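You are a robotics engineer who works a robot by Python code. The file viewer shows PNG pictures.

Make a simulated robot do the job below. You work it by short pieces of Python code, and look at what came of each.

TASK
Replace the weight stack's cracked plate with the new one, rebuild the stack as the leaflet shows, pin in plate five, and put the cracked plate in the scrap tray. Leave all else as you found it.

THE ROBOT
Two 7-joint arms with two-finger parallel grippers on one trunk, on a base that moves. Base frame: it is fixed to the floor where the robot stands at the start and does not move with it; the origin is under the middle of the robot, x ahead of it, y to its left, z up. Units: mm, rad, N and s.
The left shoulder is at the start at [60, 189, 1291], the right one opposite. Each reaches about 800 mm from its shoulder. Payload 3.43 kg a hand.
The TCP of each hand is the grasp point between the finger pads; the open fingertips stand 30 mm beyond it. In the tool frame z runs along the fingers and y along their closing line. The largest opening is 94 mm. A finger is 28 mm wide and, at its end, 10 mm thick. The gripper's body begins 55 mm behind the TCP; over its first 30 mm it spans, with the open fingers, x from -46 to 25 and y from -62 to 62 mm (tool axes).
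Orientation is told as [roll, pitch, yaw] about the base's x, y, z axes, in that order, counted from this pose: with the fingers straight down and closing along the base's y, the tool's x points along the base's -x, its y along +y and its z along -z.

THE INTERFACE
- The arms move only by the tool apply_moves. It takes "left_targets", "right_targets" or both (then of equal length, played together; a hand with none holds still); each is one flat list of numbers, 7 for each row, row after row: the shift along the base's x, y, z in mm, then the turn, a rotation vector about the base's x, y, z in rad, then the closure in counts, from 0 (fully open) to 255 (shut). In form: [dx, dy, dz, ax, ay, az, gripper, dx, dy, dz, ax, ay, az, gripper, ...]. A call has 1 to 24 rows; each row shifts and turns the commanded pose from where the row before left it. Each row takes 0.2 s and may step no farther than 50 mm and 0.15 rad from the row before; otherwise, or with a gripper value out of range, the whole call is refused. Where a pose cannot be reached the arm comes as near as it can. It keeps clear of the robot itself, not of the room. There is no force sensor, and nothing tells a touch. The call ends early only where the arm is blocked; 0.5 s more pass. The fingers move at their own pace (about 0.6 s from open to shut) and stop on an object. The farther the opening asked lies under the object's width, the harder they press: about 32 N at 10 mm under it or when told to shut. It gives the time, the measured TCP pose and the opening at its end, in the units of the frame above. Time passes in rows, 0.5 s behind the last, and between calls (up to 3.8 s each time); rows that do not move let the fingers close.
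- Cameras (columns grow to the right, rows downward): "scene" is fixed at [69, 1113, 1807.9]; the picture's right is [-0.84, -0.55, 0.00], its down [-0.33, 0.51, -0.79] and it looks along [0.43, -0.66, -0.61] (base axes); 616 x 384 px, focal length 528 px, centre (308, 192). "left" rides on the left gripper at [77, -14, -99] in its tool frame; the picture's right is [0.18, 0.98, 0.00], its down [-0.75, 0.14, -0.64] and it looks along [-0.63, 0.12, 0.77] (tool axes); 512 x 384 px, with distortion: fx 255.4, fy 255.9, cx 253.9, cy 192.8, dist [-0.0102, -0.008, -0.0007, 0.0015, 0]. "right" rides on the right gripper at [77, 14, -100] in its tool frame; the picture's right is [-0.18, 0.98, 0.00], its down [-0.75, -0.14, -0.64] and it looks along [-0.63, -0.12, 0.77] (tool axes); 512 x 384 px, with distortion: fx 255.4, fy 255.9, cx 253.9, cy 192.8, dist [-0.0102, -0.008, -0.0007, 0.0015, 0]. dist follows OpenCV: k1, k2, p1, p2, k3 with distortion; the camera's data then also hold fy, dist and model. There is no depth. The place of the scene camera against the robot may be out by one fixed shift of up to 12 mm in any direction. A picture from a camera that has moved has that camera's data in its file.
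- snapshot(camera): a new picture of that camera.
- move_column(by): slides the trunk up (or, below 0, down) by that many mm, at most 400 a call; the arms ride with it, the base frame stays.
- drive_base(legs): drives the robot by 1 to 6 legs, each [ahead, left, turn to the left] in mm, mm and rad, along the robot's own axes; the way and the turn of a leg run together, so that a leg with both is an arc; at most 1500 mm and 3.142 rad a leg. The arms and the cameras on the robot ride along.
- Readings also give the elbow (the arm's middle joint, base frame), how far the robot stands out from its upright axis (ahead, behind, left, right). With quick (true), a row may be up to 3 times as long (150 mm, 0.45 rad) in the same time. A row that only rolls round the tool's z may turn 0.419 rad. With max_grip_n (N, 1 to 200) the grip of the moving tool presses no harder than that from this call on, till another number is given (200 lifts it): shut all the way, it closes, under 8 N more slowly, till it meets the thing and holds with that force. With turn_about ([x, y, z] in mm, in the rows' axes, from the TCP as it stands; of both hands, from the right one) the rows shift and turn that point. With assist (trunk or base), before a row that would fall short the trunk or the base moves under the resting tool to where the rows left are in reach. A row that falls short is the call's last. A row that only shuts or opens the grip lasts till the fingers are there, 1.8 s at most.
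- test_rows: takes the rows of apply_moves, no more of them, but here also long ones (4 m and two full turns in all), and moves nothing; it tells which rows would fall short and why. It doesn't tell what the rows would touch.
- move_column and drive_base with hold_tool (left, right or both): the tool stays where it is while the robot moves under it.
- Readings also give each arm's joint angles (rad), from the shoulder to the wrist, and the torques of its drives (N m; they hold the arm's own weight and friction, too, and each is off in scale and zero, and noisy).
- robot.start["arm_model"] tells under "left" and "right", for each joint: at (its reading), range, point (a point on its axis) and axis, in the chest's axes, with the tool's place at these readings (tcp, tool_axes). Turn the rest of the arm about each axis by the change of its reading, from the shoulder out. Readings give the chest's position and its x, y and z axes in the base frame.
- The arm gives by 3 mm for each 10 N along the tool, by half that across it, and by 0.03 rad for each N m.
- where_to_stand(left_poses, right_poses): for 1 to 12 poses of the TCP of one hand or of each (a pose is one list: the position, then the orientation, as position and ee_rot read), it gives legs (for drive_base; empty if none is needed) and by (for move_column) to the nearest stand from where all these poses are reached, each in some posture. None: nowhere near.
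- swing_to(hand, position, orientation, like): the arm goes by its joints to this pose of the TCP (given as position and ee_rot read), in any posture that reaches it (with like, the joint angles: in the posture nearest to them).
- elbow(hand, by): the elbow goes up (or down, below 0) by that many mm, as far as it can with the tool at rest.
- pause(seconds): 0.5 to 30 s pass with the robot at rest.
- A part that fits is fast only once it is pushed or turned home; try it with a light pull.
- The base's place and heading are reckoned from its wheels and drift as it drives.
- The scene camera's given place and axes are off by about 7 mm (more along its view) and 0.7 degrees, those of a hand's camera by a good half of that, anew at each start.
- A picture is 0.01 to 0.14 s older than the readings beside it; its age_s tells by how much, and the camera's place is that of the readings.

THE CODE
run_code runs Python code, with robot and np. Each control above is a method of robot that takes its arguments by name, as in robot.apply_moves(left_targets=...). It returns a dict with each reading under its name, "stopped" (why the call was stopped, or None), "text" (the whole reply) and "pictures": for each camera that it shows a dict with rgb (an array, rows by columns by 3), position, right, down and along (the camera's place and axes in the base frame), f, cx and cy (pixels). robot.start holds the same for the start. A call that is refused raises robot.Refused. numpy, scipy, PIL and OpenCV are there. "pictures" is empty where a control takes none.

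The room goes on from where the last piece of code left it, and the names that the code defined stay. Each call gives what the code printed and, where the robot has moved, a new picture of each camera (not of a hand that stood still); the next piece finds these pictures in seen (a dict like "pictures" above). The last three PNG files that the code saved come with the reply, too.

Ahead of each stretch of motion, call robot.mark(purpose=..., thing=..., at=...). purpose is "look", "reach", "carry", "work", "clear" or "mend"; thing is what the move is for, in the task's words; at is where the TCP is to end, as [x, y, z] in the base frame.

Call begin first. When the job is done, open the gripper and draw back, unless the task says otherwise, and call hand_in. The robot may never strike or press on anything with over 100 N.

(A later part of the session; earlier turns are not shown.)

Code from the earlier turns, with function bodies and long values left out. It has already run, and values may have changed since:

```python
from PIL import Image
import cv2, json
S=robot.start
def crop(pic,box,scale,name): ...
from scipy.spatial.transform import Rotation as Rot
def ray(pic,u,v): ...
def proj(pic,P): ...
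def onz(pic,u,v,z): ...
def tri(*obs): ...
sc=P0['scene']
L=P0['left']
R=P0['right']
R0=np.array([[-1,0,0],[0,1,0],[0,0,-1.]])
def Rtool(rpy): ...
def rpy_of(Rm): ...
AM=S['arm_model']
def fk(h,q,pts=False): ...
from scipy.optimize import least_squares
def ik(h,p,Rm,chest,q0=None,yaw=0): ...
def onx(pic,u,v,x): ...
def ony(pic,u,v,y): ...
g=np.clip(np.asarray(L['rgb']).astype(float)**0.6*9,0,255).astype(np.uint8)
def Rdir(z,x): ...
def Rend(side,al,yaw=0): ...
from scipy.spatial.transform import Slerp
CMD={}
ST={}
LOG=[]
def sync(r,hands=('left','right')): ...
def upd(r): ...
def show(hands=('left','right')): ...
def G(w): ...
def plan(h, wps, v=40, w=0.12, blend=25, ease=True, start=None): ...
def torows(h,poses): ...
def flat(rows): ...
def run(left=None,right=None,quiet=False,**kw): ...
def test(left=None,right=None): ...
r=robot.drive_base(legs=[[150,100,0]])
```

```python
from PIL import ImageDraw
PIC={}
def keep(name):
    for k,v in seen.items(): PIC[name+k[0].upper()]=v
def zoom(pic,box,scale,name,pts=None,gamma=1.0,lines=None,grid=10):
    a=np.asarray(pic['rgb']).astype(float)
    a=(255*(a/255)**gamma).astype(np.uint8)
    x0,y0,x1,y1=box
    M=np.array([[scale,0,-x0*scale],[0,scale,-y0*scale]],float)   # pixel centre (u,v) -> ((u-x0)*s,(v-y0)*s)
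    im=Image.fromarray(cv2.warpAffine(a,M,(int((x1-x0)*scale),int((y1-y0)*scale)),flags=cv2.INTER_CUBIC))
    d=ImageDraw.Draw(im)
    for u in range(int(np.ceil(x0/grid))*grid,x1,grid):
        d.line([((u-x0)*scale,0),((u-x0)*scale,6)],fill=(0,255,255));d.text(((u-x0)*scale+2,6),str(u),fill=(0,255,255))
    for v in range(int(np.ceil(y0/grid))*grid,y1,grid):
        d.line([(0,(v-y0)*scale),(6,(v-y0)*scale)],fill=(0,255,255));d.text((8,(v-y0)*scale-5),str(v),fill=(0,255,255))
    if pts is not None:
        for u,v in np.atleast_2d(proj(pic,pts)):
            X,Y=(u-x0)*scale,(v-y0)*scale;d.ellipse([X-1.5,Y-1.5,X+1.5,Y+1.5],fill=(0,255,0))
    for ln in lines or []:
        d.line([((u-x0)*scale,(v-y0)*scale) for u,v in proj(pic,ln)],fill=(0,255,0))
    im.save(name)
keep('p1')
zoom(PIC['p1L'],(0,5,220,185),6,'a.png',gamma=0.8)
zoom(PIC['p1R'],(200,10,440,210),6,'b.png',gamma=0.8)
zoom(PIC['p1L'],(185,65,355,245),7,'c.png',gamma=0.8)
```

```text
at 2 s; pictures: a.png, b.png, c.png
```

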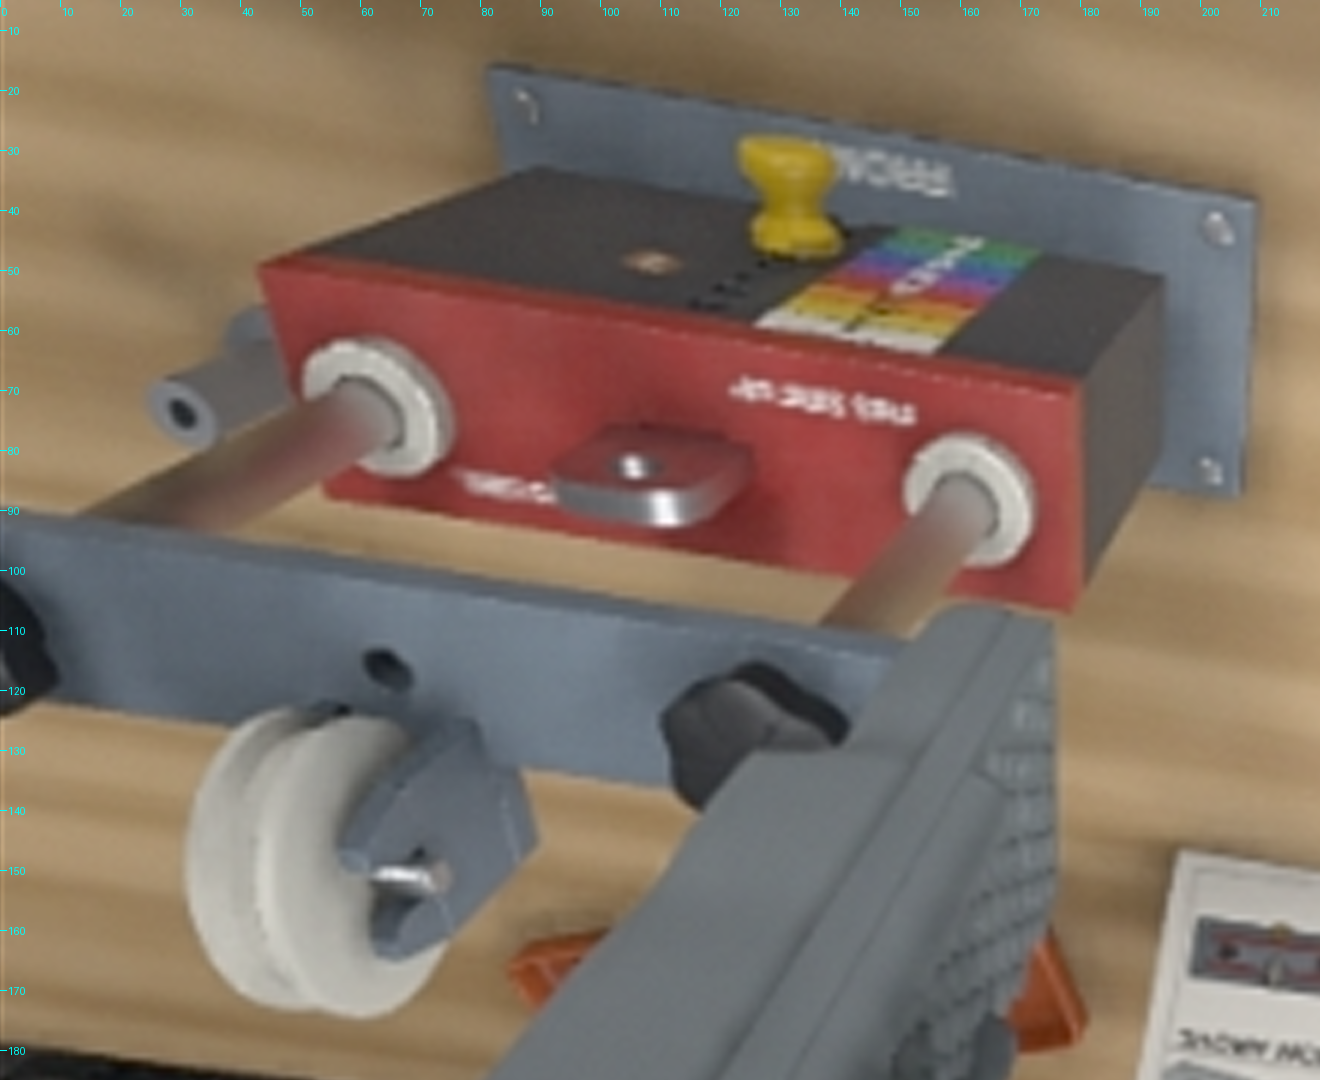

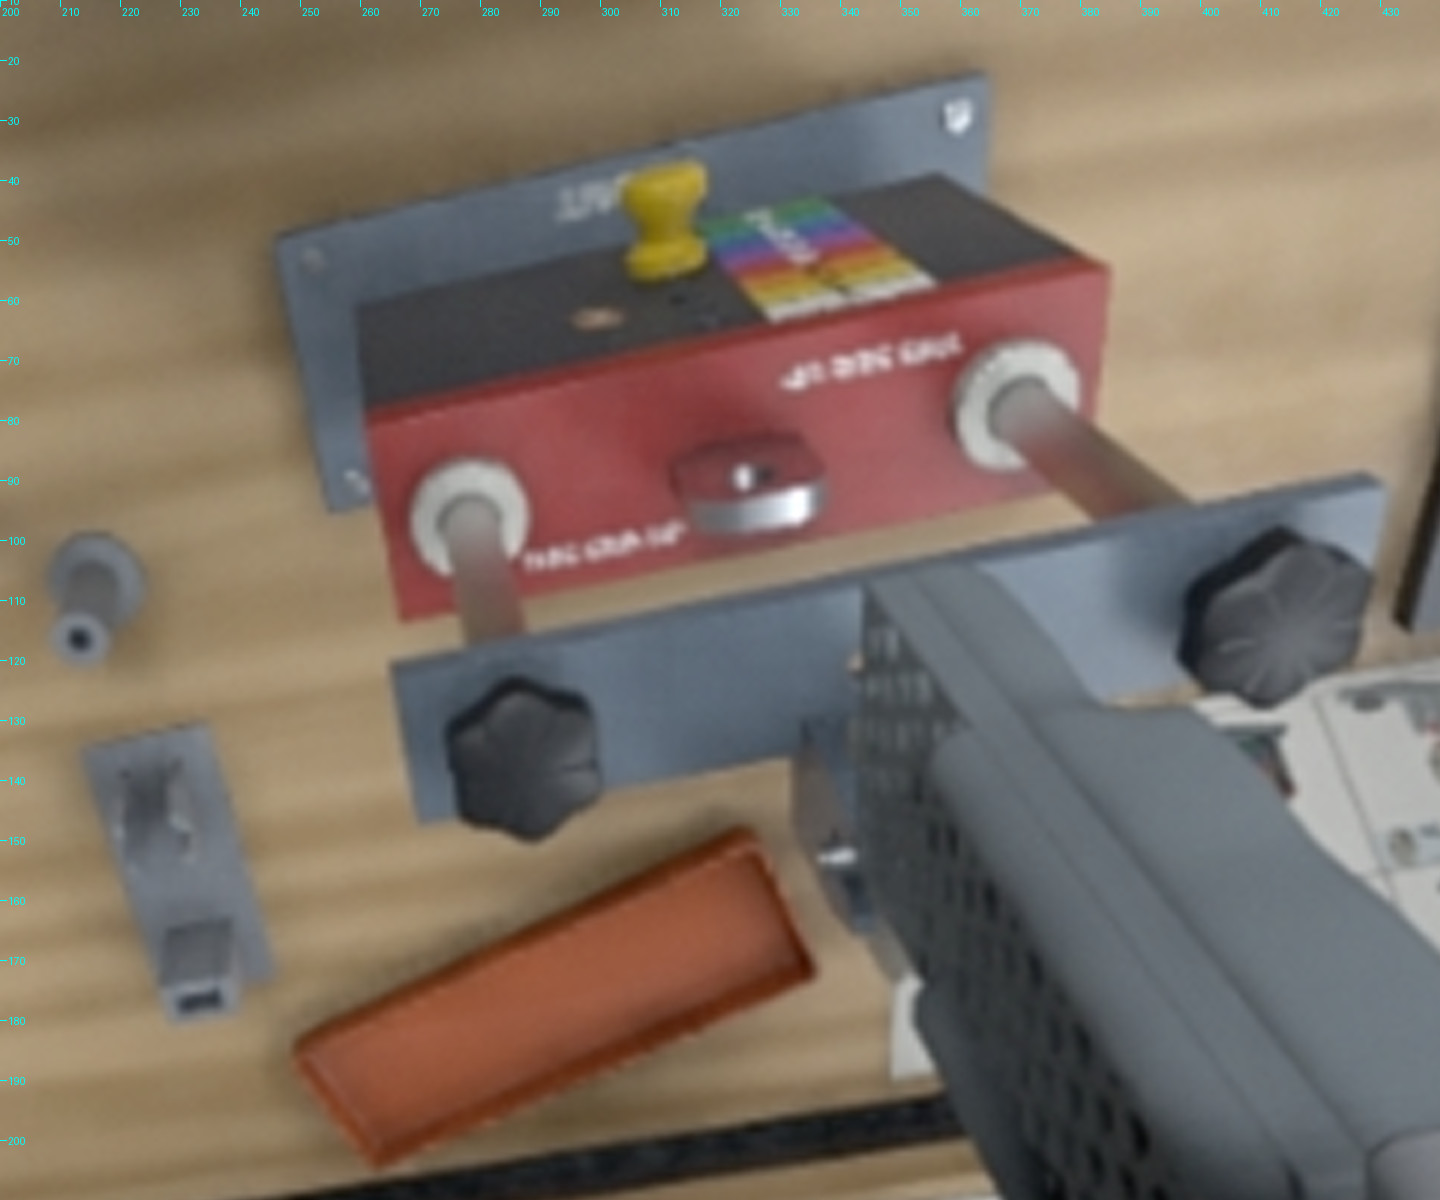

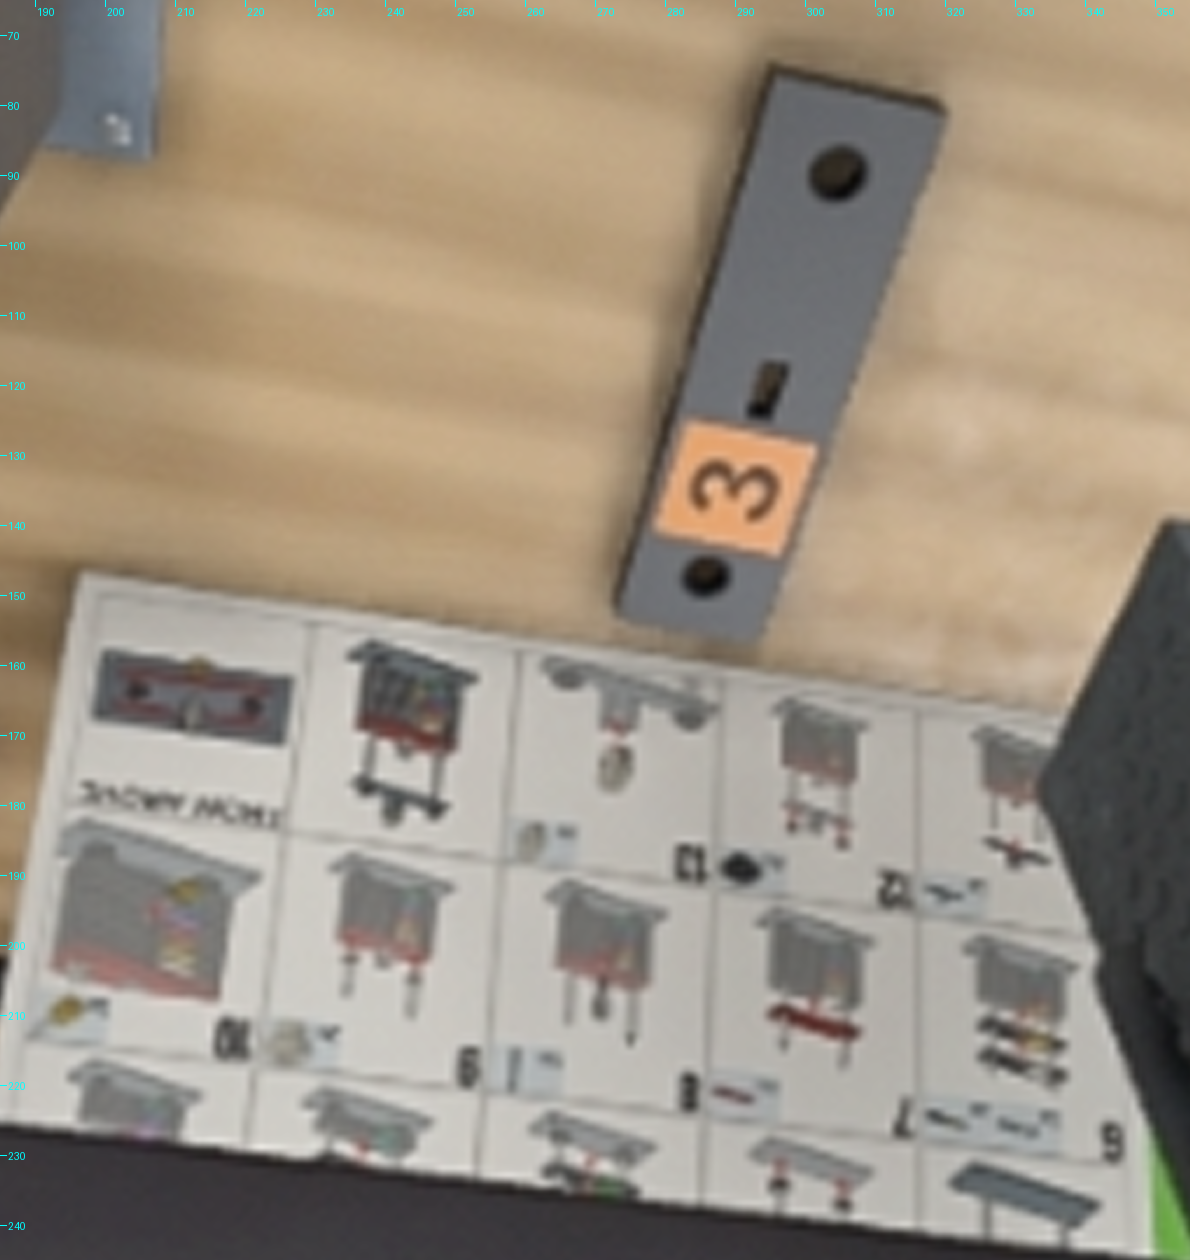

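```python
OBS={}
def ob(name,pic,box0,s,X,Y): OBS.setdefault(name,{})[pic]=(box0[0]+X/s,box0[1]+Y/s)
for n,X,Y in [('baseFR',487,65),('baseFL',1258,203),('baseBL',1243,497),('redFR',259,268),('redFL',1081,394),('redBR',327,497),('bushR',363,412),('bushL',963,505),('tubeTop',182,410),('stemHole',633,464),('crack',652,262),('knobL',752,752),('axleL',442,878),('barHole',386,670),('lab1R',754,324),('lab1L',936,355),('pinEnd',787,152)]:
    ob(n,'p1L',(0,5),6,X,Y)
for n,X,Y in [('baseFR',275,241),('baseFL',990,76),('baseBR',329,513),('redFR',365,421),('redFL',1111,272),('redBR',401,620),('bushR',470,521),('bushL',1020,408),('tubeTop',80,638),('stemHole',753,475),('crack',597,318),('knobL',1285,628),('knobR',526,765),('barFR',391,667),('barFL',1385,490),('barBR',420,825),('lab1R',770,321),('lab1L',937,284),('pinEnd',664,178),('sock',200,999)]:
    ob(n,'p1R',(200,10),6,X,Y)
for n,o in OBS.items():
    if len(o)>1: print(n,tri(*[(PIC[k],)+v for k,v in o.items()]))
for k in('p1L','p1R'): print(PIC[k]['position'],PIC[k]['age_s'])
zoom(PIC['p1S'],(290,100,400,285),6,'a.png',gamma=0.8)
zoom(sc,(290,100,400,285),6,'b.png',gamma=0.8)
```

```text
baseFR (array([527. ,   0.1, 745.7]), [2.7, 2.7])
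baseFL (array([522.9, 251.6, 742.3]), [2.2, 2.2])
redFR (array([547.7,  26.7, 917.8]), [0.5, 0.5])
redFL (array([545.7, 229.7, 911.9]), [2.6, 2.6])
redBR (array([605.2,  27.9, 918.5]), [1.4, 1.4])
bushR (array([575.5,  51.8, 930.3]), [1.2, 1.2])
bushL (array([572.8, 202.9, 928.6]), [1.3, 1.3])
tubeTop (array([638.3, -98.8, 797.2]), [2.8, 2.8])
stemHole (array([570.6, 127.2, 947.3]), [1.6, 1.6])
crack (array([546. ,  99.1, 861.3]), [1.7, 1.7])
knobL (array([ 572.6,  204.1, 1075.3]), [2.2, 2.2])
lab1R (array([545.8, 142. , 900.8]), [1.5, 1.5])
lab1L (array([545.5, 188.3, 898. ]), [1.3, 1.3])
pinEnd (array([518.7, 126.4, 826.6]), [1.7, 1.7])
[ 415.1  324.6 1342.9] 0.034
[ 419.8   39.5 1368.8] 0.024
at 2 s; pictures: a.png, b.png
```

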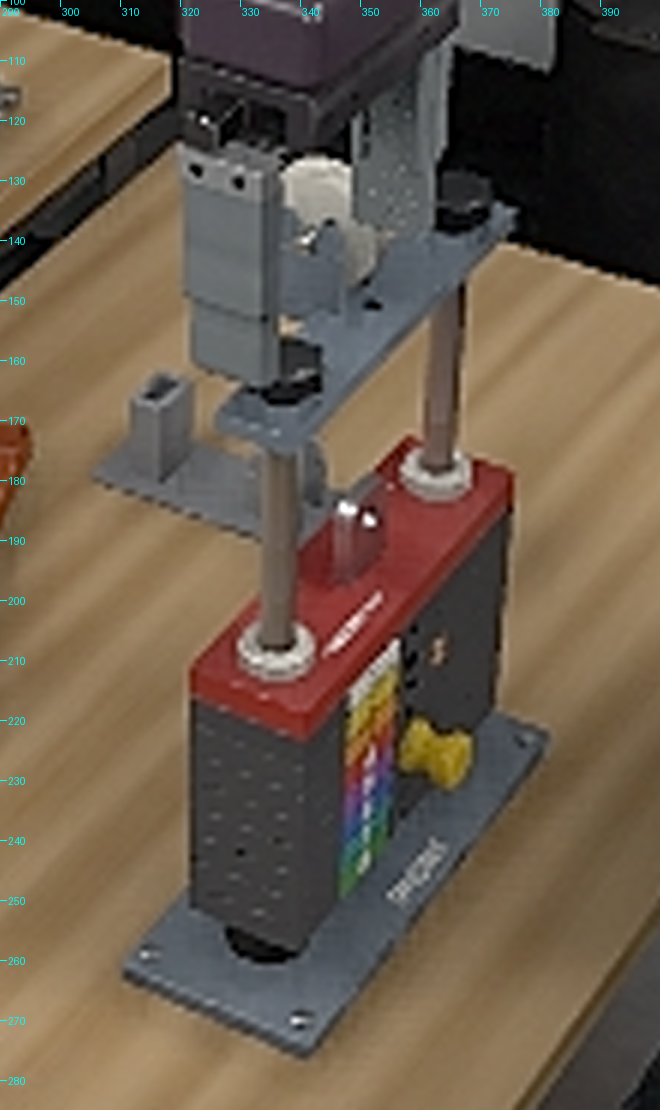

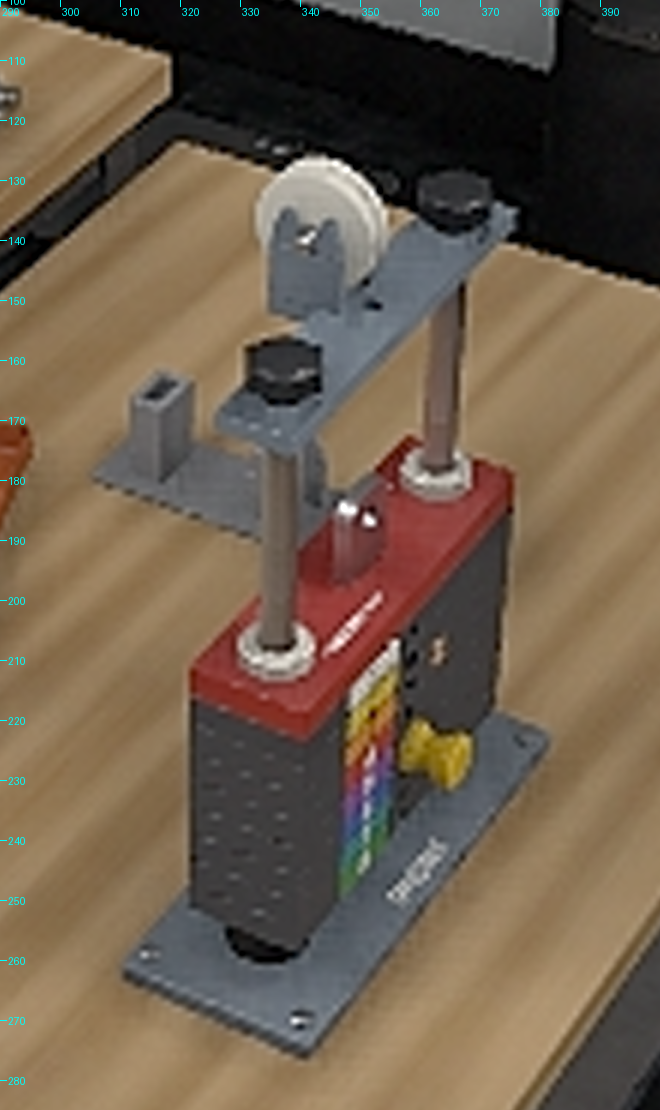

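```python
def RP(pitch,yaw=0,roll=0):
    # fingers pitched forward by pitch (deg), then hand yawed about base z
    return Rot.from_euler('z',np.radians(yaw)).as_matrix()@Rot.from_euler('y',-np.radians(pitch)).as_matrix()@Rot.from_euler('x',np.radians(roll)).as_matrix()@R0
pl=plan('left',[([700,450,1050],RP(22,-7),0),([765,465,925],RP(27,-10),0)],v=45,blend=60)
pr=plan('right',[([554,128,1211],RP(25),G(60))],v=25,w=0.07)
test(left=pl,right=pr)
robot.mark(purpose='look',thing='leaflet',at=[765,465,925])
r=run(left=pl,right=pr)
```

```text
every row is in reach
left p [763.2 460.3 928.5] err [-1.8 -4.7  3.5] roterr(mrad) [ 0. -5. -1.] w 94.2
   q [0.389, 1.223, 0.347, 0.942, 0.866, 0.326, -1.353] tau [0.22, -18.7, -10.46, -4.67, 0.04, 0.05, 0.02]
right p [ 552.   125.9 1213.6] err [-2.  -2.1  2.6] roterr(mrad) [ 4. -2. -1.] w 60.4
   q [-0.703, 0.15, 0.288, 1.972, -0.646, 0.468, 1.248] tau [0.62, -11.04, -9.19, -5.43, -0.04, -0.4, -0.03]
stopped None t 5.6 chest [153.5, 99.8, 1290.7]
at 6 s; pictures: scene, right, left
```

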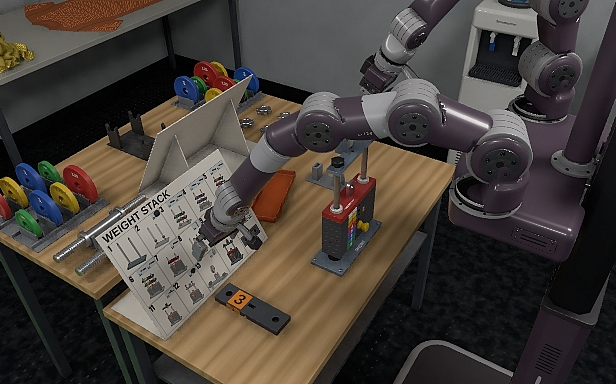

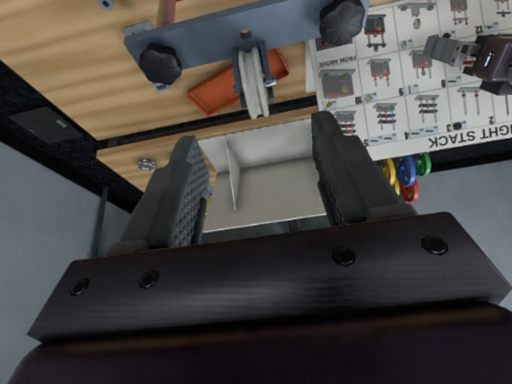

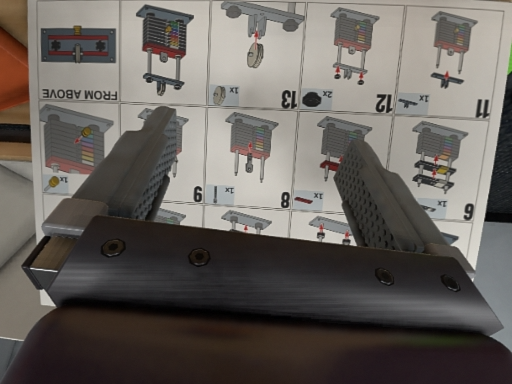

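```python
keep('p2')
im=Image.fromarray(np.asarray(PIC['p2L']['rgb']).astype(np.uint8))
im.crop((270,0,512,220)).rotate(180).resize((242*6,220*6),Image.LANCZOS).save('a.png')
im.crop((25,0,300,220)).rotate(180).resize((275*5,220*5),Image.LANCZOS).save('b.png')
zoom(PIC['p2R'],(90,0,380,130),5,'c.png',gamma=0.7)
r=robot.snapshot(camera='right');print(r['text'])
```

```text
taken
at 6 s; pictures: a.png, b.png, c.png
```

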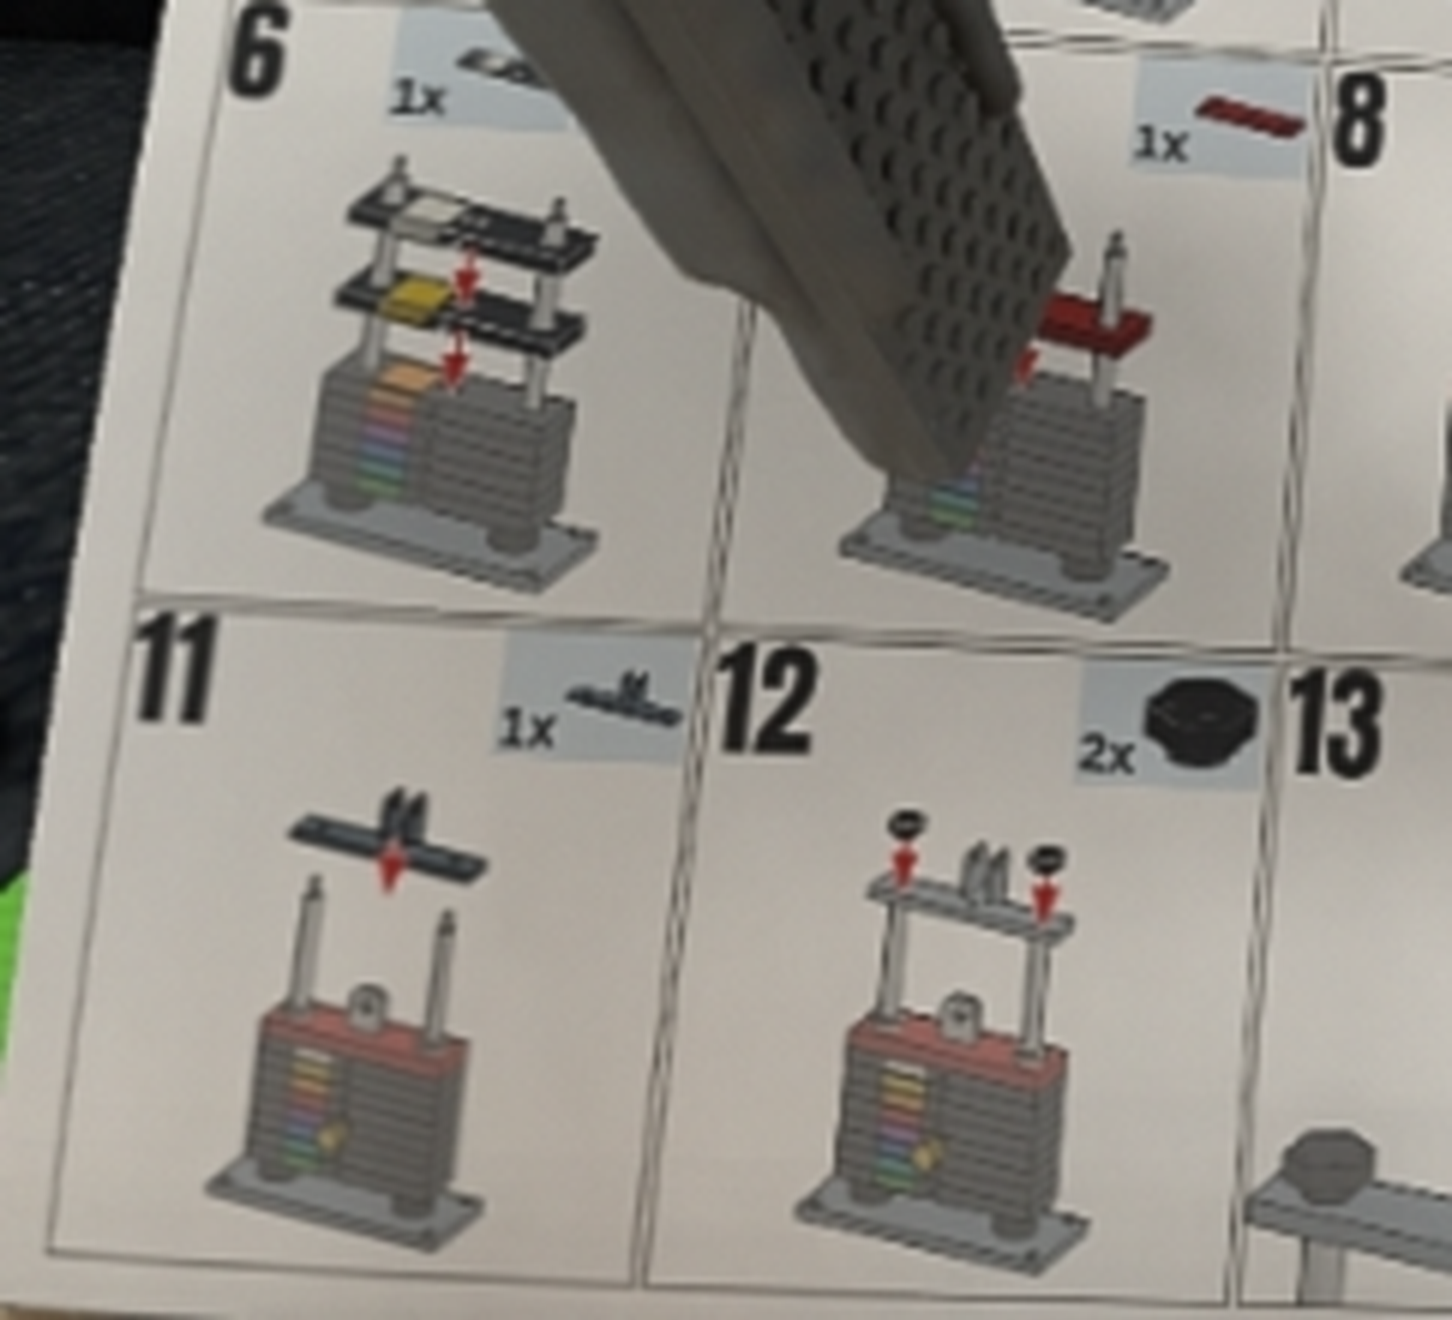

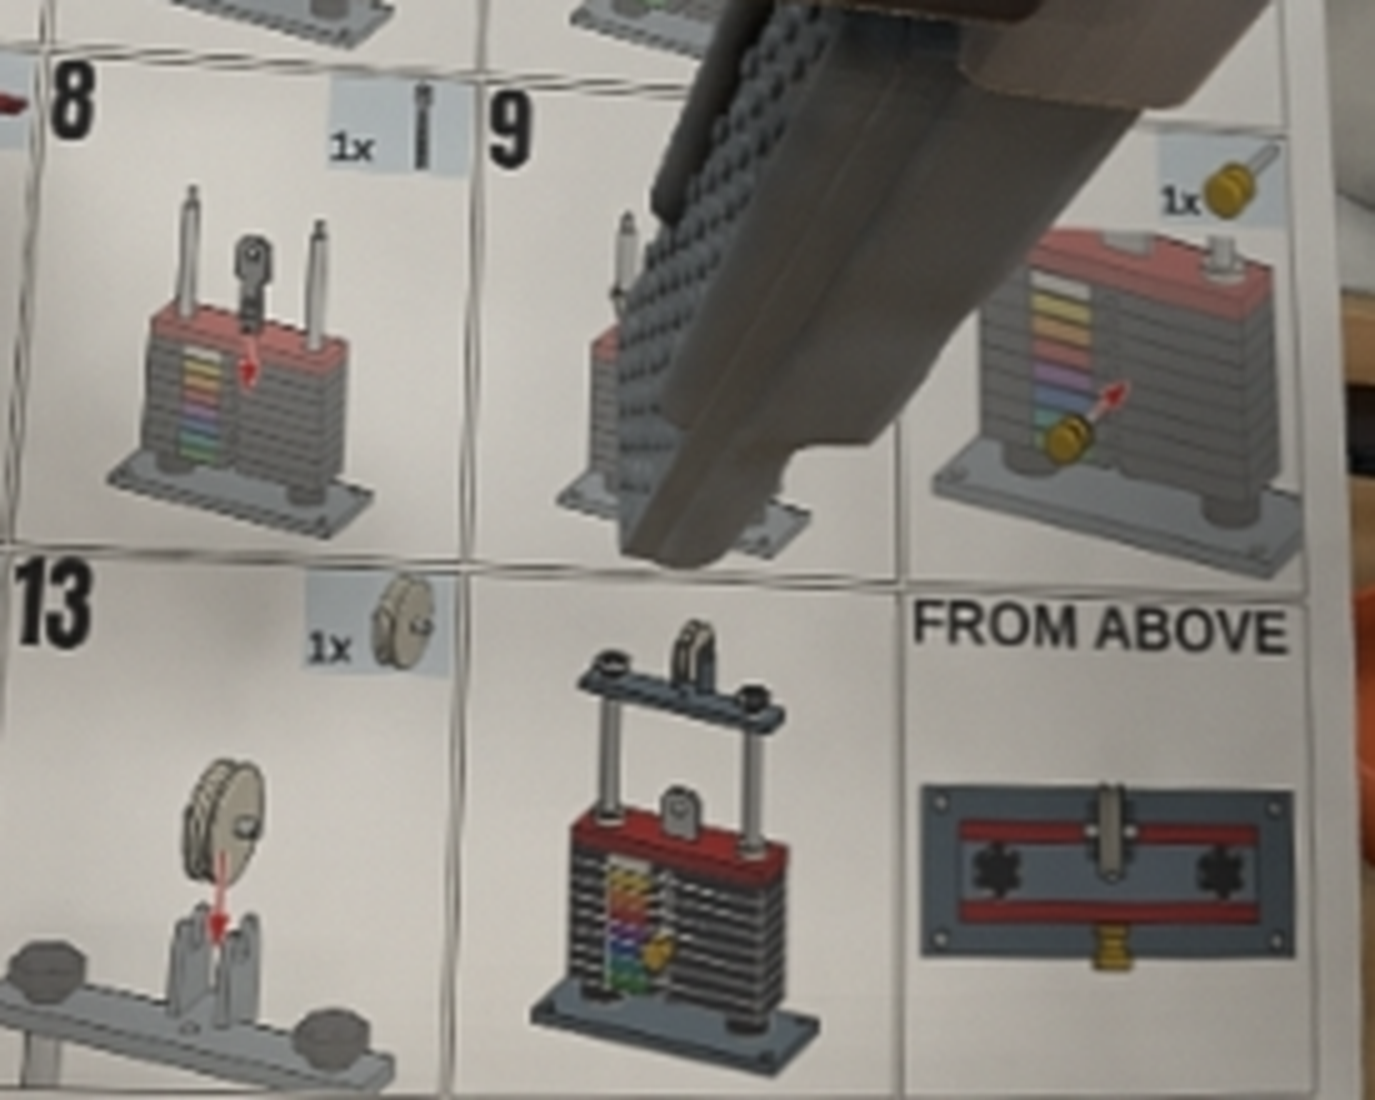

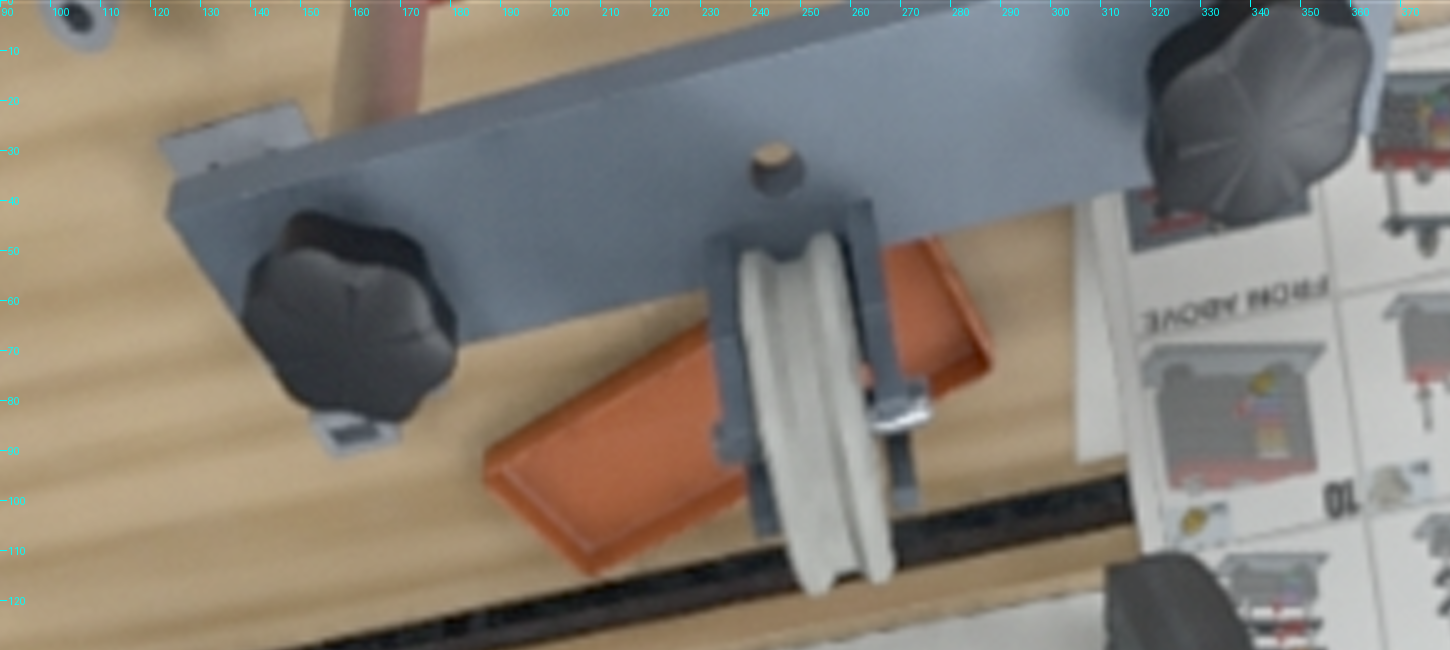

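```python
print(r.keys());print(r['pictures']['right']['position'],PIC['p2R']['position'],PIC['p2R']['age_s'])
PIC['p0S'],PIC['p0L'],PIC['p0R']=sc,L,R
zoom(PIC['p2R'],(290,0,512,180),6,'a.png',gamma=0.9)
zoom(PIC['p2L'],(0,0,512,240),2.8,'b.png',grid=20)
zoom(sc,(90,140,310,350),6,'c.png')
```

```text
dict_keys(['stopped', 'text', 'taken', 'pictures'])
[ 439.6  141.4 1269.5] [ 439.6  141.4 1269.5] 0.043
at 6 s; pictures: a.png, b.png, c.png
```

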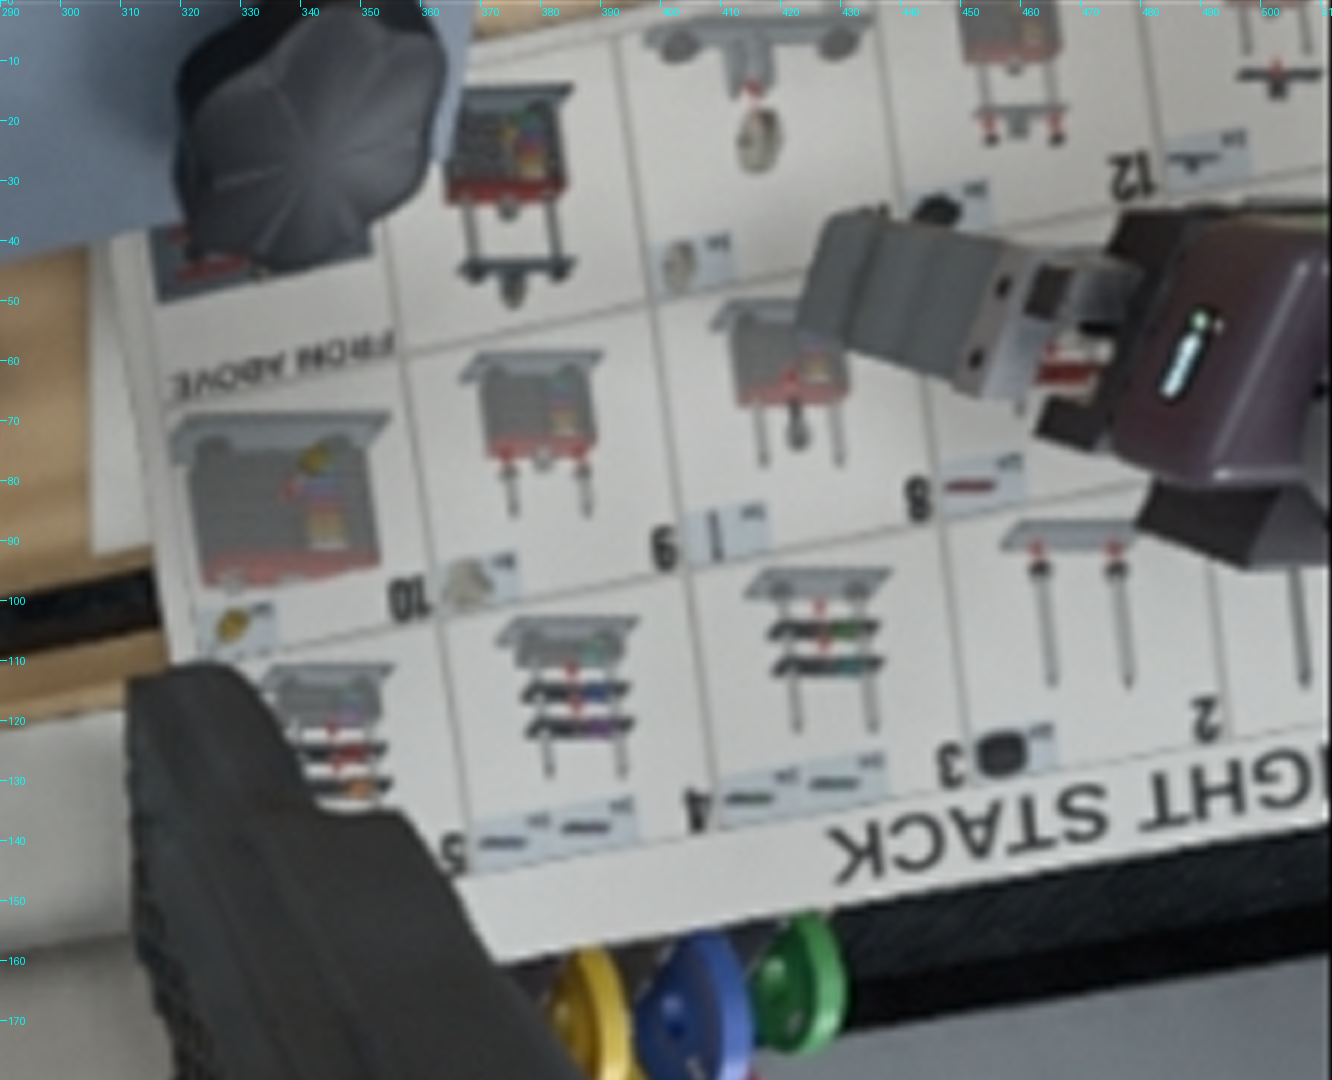

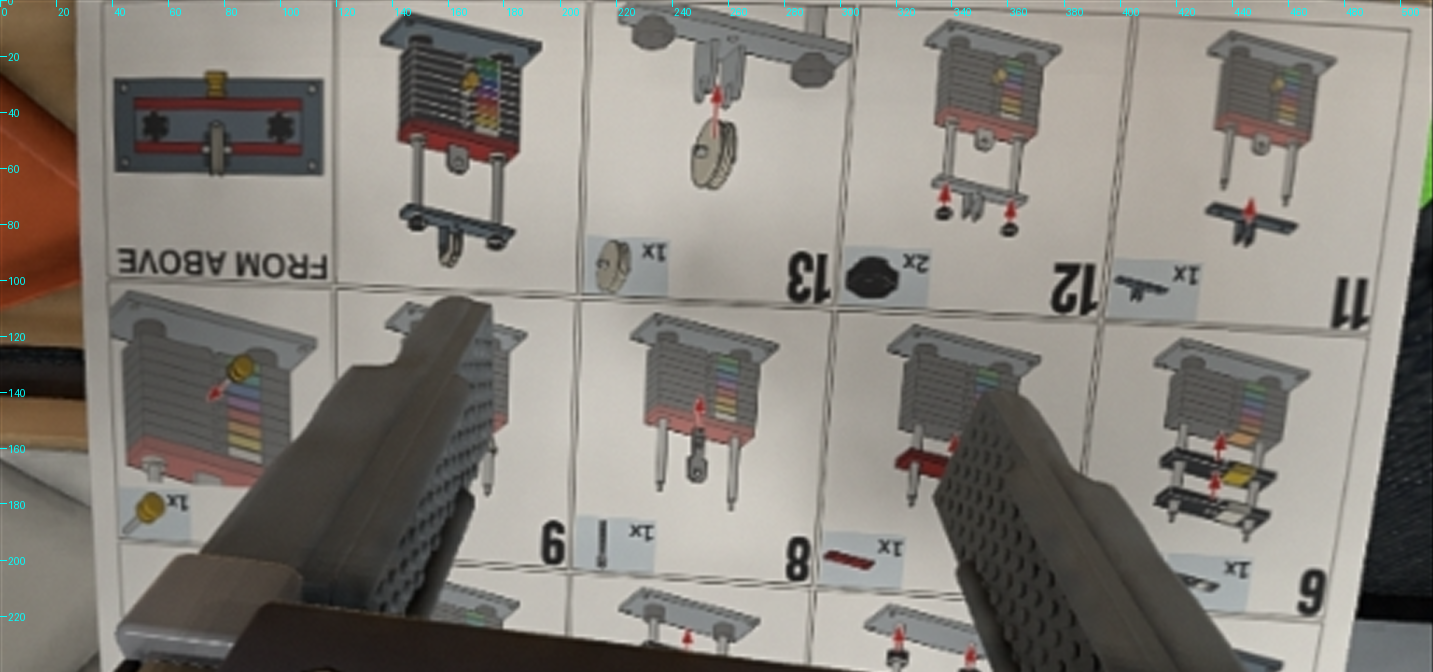

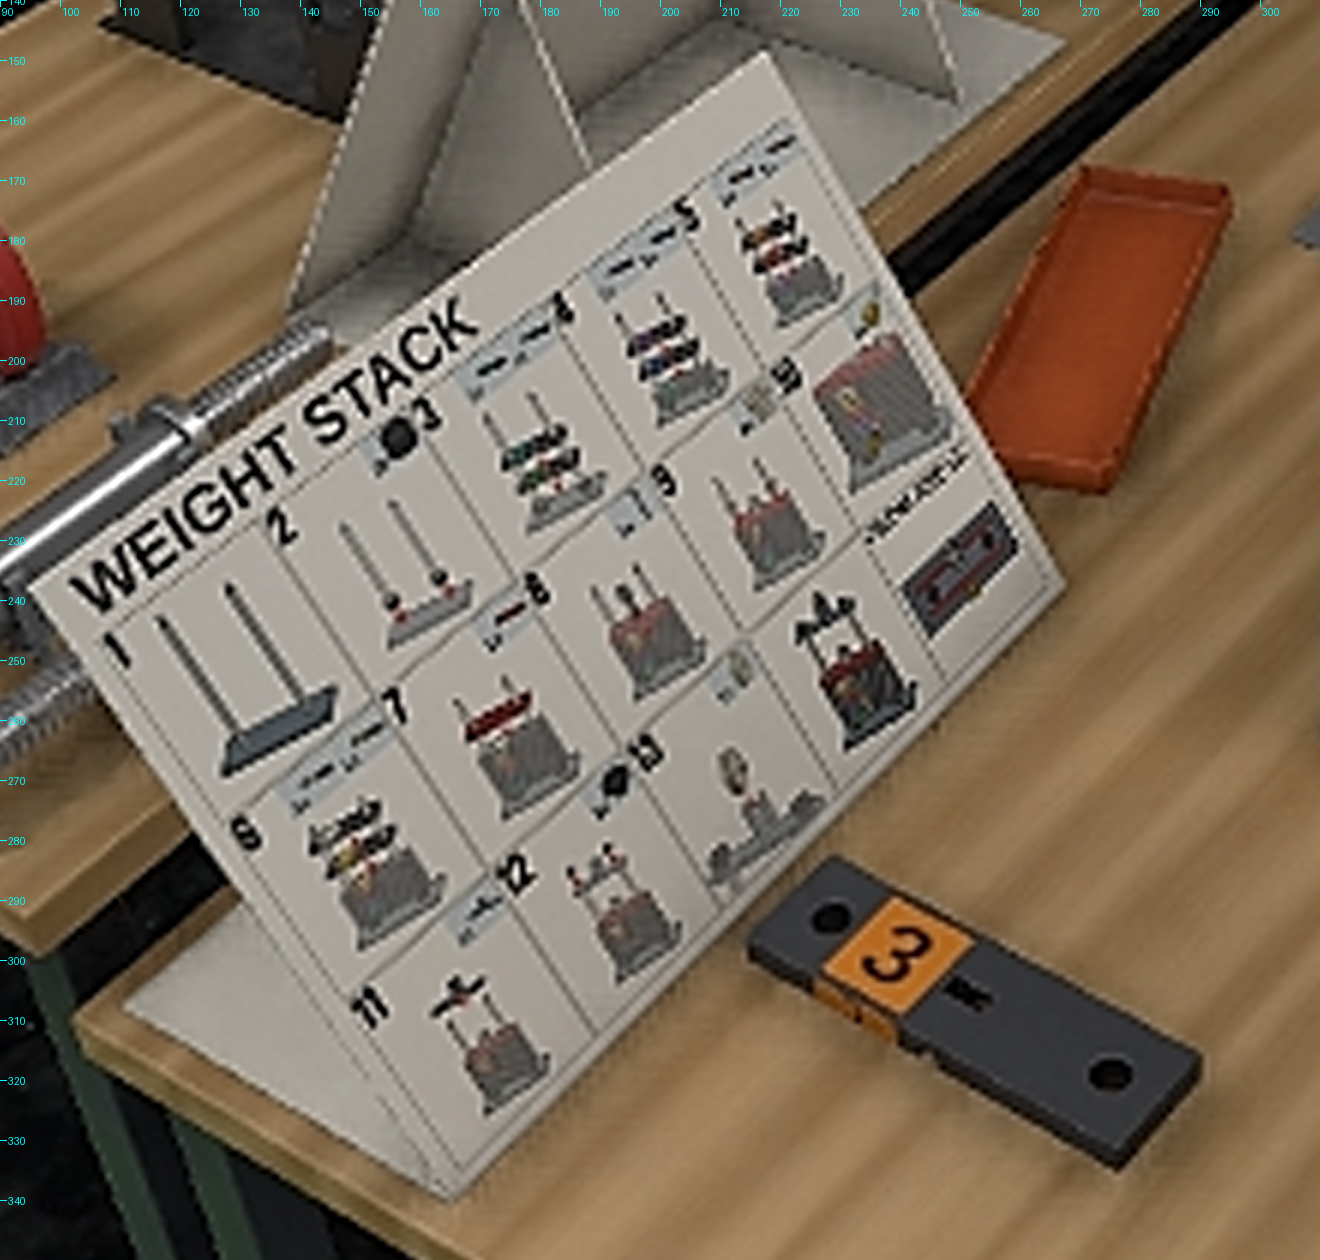

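```python
def obs(pic,box0,s,**kw):
    for n,(X,Y) in kw.items(): ob(n,pic,box0,s,X,Y)
obs('p2L',(0,0),2.8,g24=(334,287),g23=(579,296),g22=(835,308),g21=(1102,320),g13=(568,568),g12=(814,586),kic=(871,277),p13=(714,154),pic_=(150,508),p10=(240,369))
obs('p2R',(290,0),6,g24=(404,359),g23=(651,299),g14=(437,621),g13=(687,568),g12=(939,519),p13=(759,140),pic_=(232,624),p10=(315,457),lTR=(497,964))
obs('p1L',(185,65),7,g24=(283,832),g23=(500,860),g22=(716,888),g21=(916,915),g14=(250,1063),g13=(483,1092),g12=(706,1120),kic=(739,867),p13=(615,767),pic_=(68,1010),p10=(185,890),lBR=(80,572),nHn=(837,173),nHf=(706,577),nl1=(686,420),nl2=(818,446),nl3=(780,558),nl4=(653,528),nc1=(772,72),nc2=(947,110),nc3=(762,644),nc4=(622,613))
obs('p0S',(90,140),6,g24=(857,526),g23=(745,630),g22=(620,745),g21=(488,867),g14=(765,372),g13=(645,470),g12=(517,574),kic=(614,781),p13=(733,771),pic_=(870,314),p10=(874,444),lTR=(766,51),lBR=(1066,584),nHn=(1110,1075),nHf=(831,918),nl1=(975,940),nl2=(892,1016),nl3=(824,972),nl4=(905,897),nc1=(1202,1058),nc2=(1118,1154),nc3=(747,940),nc4=(833,853),trFR=(1083,167),trNR=(1228,186),trNL=(1107,475))
obs('p0S',(290,100),6,baseFL=(310,1044),baseFR=(550,737),baseBL=(121,968),redFL=(306,712),redFR=(514,476),redBL=(190,668),redBR=(410,436),bushL=(277,647),bushR=(436,468),knobL=(284,357),knobR=(454,190),barHole=(372,304),axleL=(305,240),sock=(161,386),barFR=(518,209),barFL=(292,441),crack=(437,650))
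obs('p2R',(90,0),5,barFR=(168,216),barHole=(777,170),knobR=(350,335),knobL=(1262,125),tubeTop=(79,17),sock=(355,432),axleL=(927,405),trNR=(485,460),trFR=(592,578),trFL=(992,358))
obs('p1R',(200,10),6,trNR=(293,1052),trFR=(375,1168),trFL=(817,970),trNL=(748,828))
obs('p1L',(0,5),6,redBL=(1074,615))
OBS['knobL'].pop('p1L')
CAL={'L':np.zeros(6),'R':np.zeros(6),'S':np.zeros(6)};PT={};JIT={}
def corr(pic,c):
    A=np.c_[pic['right'],pic['down'],pic['along']];U,_,Vt=np.linalg.svd(A);A=U@Vt
    B=A@Rot.from_rotvec(c[3:]*1e-3).as_matrix();q=dict(pic)
    q['position']=np.array(pic['position'])+A@c[:3];q['right'],q['down'],q['along']=B.T
    return q
def C(name,jit=False): return corr(PIC[name],CAL[name[-1]]+(JIT.get(name,0) if jit else 0))
EXTRA=[]
def BA(verbose=True,sj=(0.4,0.4,0.4,1.5,1.5,1.5)):
    names=[n for n,o in OBS.items() if len(o)>1]
    pics=sorted({k for n in names for k in OBS[n]});hp=[k for k in pics if k[-1]!='S']
    X0=np.array([PT[n] if n in PT else tri(*[(C(k),)+v for k,v in OBS[n].items()])[0] for n in names])
    idx={k:[i for i,n in enumerate(names) if k in OBS[n]] for k in pics}
    uv={k:np.array([OBS[names[i]][k] for i in idx[k]]) for k in pics}
    sg=np.r_[[2.5]*3,[4.5]*3,[2.5]*3,[4.5]*3,[12]*3,[10]*3]
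    def un(x): return dict(zip('LRS',x[:18].reshape(3,6))),dict(zip(hp,x[18:18+6*len(hp)].reshape(-1,6))),x[18+6*len(hp):].reshape(-1,3)
    def res(x):
        c,j,X=un(x);return {k:np.atleast_2d(proj(corr(PIC[k],c[k[-1]]+j.get(k,0)),X[idx[k]]))-uv[k] for k in pics}
    def f(x):
        c,j,X=un(x);e=np.concatenate([v.ravel() for v in res(x).values()])/0.5
        e=np.sign(e)*np.sqrt(2*4*(np.sqrt(1+e*e/4)-1))
        P=dict(zip(names,X))
        return np.r_[e,x[:18]/sg,(np.array([j[k] for k in hp])/sj).ravel(),[z for g in EXTRA for z in np.atleast_1d(g(P,c))]]
    x0=np.r_[CAL['L'],CAL['R'],CAL['S'],np.concatenate([JIT.get(k,np.zeros(6)) for k in hp]),X0.ravel()]
    s=least_squares(f,x0,method='lm' if len(f(x0))>len(x0) else 'trf',diff_step=None)
    c,j,X=un(s.x);CAL.update(c);JIT.update(j);PT.update(zip(names,X))
    sd=np.sqrt(np.diag(np.linalg.inv(s.jac.T@s.jac)));sdc,_,sdX=un(sd)
    for k in c: print(k,c[k],'+-',sdc[k])
    rs=res(s.x)
    for k in pics: print(k,'rms',np.sqrt((rs[k]**2).mean()).round(2),JIT.get(k,''),[(names[i],e.round(1)) for i,e in zip(idx[k],rs[k]) if np.linalg.norm(e)>1.3])
    if verbose:
        for n,p,d in zip(names,X,sdX):
            if verbose is True or any(n.startswith(v) for v in verbose): print(n,p.round(1),d.round(1))
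BA()
```

```text
L [-1.48 -0.36  1.18 -5.19  0.65 -1.41] +- [1.94 1.71 1.51 2.52 2.37 2.95]
R [ 0.33  1.7  -0.06  0.75  0.21  1.54] +- [1.9  1.62 1.49 2.56 2.57 2.77]
S [-4.38 21.04 -1.43 -3.78  2.58  1.98] +- [4.94 5.37 4.14 3.89 3.42 2.62]
p0S rms 0.76  [('lTR', array([0.4, 6.3]))]
p1L rms 0.31 [ 0.    0.11  0.09 -1.09  0.08 -0.01] []
p1R rms 0.29 [-0.11 -0.16 -0.03  1.27 -0.01 -1.17] []
p2L rms 0.14 [-0.04 -0.12 -0.06  0.51 -0.01 -0.15] []
p2R rms 0.38 [ 0.12  0.2   0.02 -1.19  0.03  1.34] [('trNR', array([-0.2,  1.4]))]
baseFR [529.2   0.5 746.7] [2.2 2.5 3.7]
baseFL [524.1 250.7 749.3] [2.1 2.2 3. ]
baseBL [622.3 253.6 747. ] [2.4 2.5 3.8]
redFR [549.9  27.  917.8] [1.9 2.2 2.7]
redFL [546.4 228.8 917.3] [1.9 2.  2.4]
redBR [606.8  28.3 919.4] [2.  2.2 2.7]
bushR [577.8  51.8 929.3] [1.9 2.1 2.7]
bushL [574.8 203.3 928.2] [1.9 2.  2.4]
tubeTop [641.  -98.6 797.9] [2.4 3.2 4.5]
stemHole [572.1 127.5 948.8] [1.9 2.  2.6]
crack [547.8  99.5 863.1] [2.  2.1 2.8]
knobL [ 575.8  205.2 1075.6] [1.8 1.8 1.9]
axleL [ 601.4  148.4 1091.8] [1.9 1.8 1.9]
barHole [ 575.8  129.1 1060.6] [1.9 1.9 2.1]
lab1R [547.4 142.3 902.6] [1.9 2.  2.9]
lab1L [547.  188.5 900.4] [2.  2.  2.9]
pinEnd [520.6 126.7 828.6] [2.  2.1 3.5]
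knobR [ 578.3   53.1 1075. ] [1.8 2.  2.1]
barFR [ 560.2   28.3 1059.7] [1.8 2.  2.3]
barFL [ 558.8  229.6 1057.2] [1.8 2.  2. ]
sock [818.4 -93.5 797.2] [3.3 3.1 4.5]
g24 [827.9 326.6 825.1] [1.9 2.1 2.2]
g23 [826.  407.5 824.5] [2.1 2.1 2.3]
g22 [824.3 488.4 824.9] [2.5 2.1 2.5]
g21 [822.9 568.7 824.4] [2.2 2.3 2.3]
g13 [869.7 408.4 900.2] [2.  2.  1.9]
g12 [868.5 489.3 900.3] [2.1 2.1 2. ]
kic [820.7 498.6 814.9] [2.5 2.1 2.6]
p13 [804.1 447.5 785.4] [2.1 2.1 2.6]
pic_ [867.2 260.2 891. ] [1.8 2.1 2. ]
p10 [841.7 294.4 849. ] [1.8 2.1 2.1]
g14 [872.7 327.1 900. ] [2.3 2.1 2.4]
lTR [ 868.1  307.6 1041.5] [2.2 2.1 2.2]
lBR [781.  236.1 744.2] [3.  2.6 4.1]
nHn [584.8 470.9 751.1] [2.3 2.4 3.2]
nHf [735.  468.2 752. ] [2.6 2.4 3.3]
nl1 [675.3 444.6 752.3] [2.4 2.4 3.3]
nl2 [679.  494.5 749.5] [2.5 2.4 3.3]
nl3 [720.2 492.6 751.8] [2.6 2.4 3.3]
nl4 [716.  442.8 754.3] [2.6 2.4 3.4]
nc1 [559.4 441.8 748.9] [2.3 2.4 3.2]
nc2 [560.3 499.7 748.7] [2.3 2.4 3.2]
nc3 [758.3 496.9 751.9] [2.6 2.4 3.3]
nc4 [755.5 440.6 754.5] [2.6 2.4 3.4]
trFR [967.9 -34.5 762.7] [3.8 3.  4.4]
trNR [885.3 -62.6 758. ] [3.6 3.  4.8]
trNL [804.8 165.7 750.3] [2.7 2.4 3.5]
redBL [603.9 229.  918.5] [2.2 2.3 3.2]
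trFL [877.8 193.8 763.9] [ 9.4  2.9 11.3]
at 6 s; pictures: none, as the robot has not moved
```

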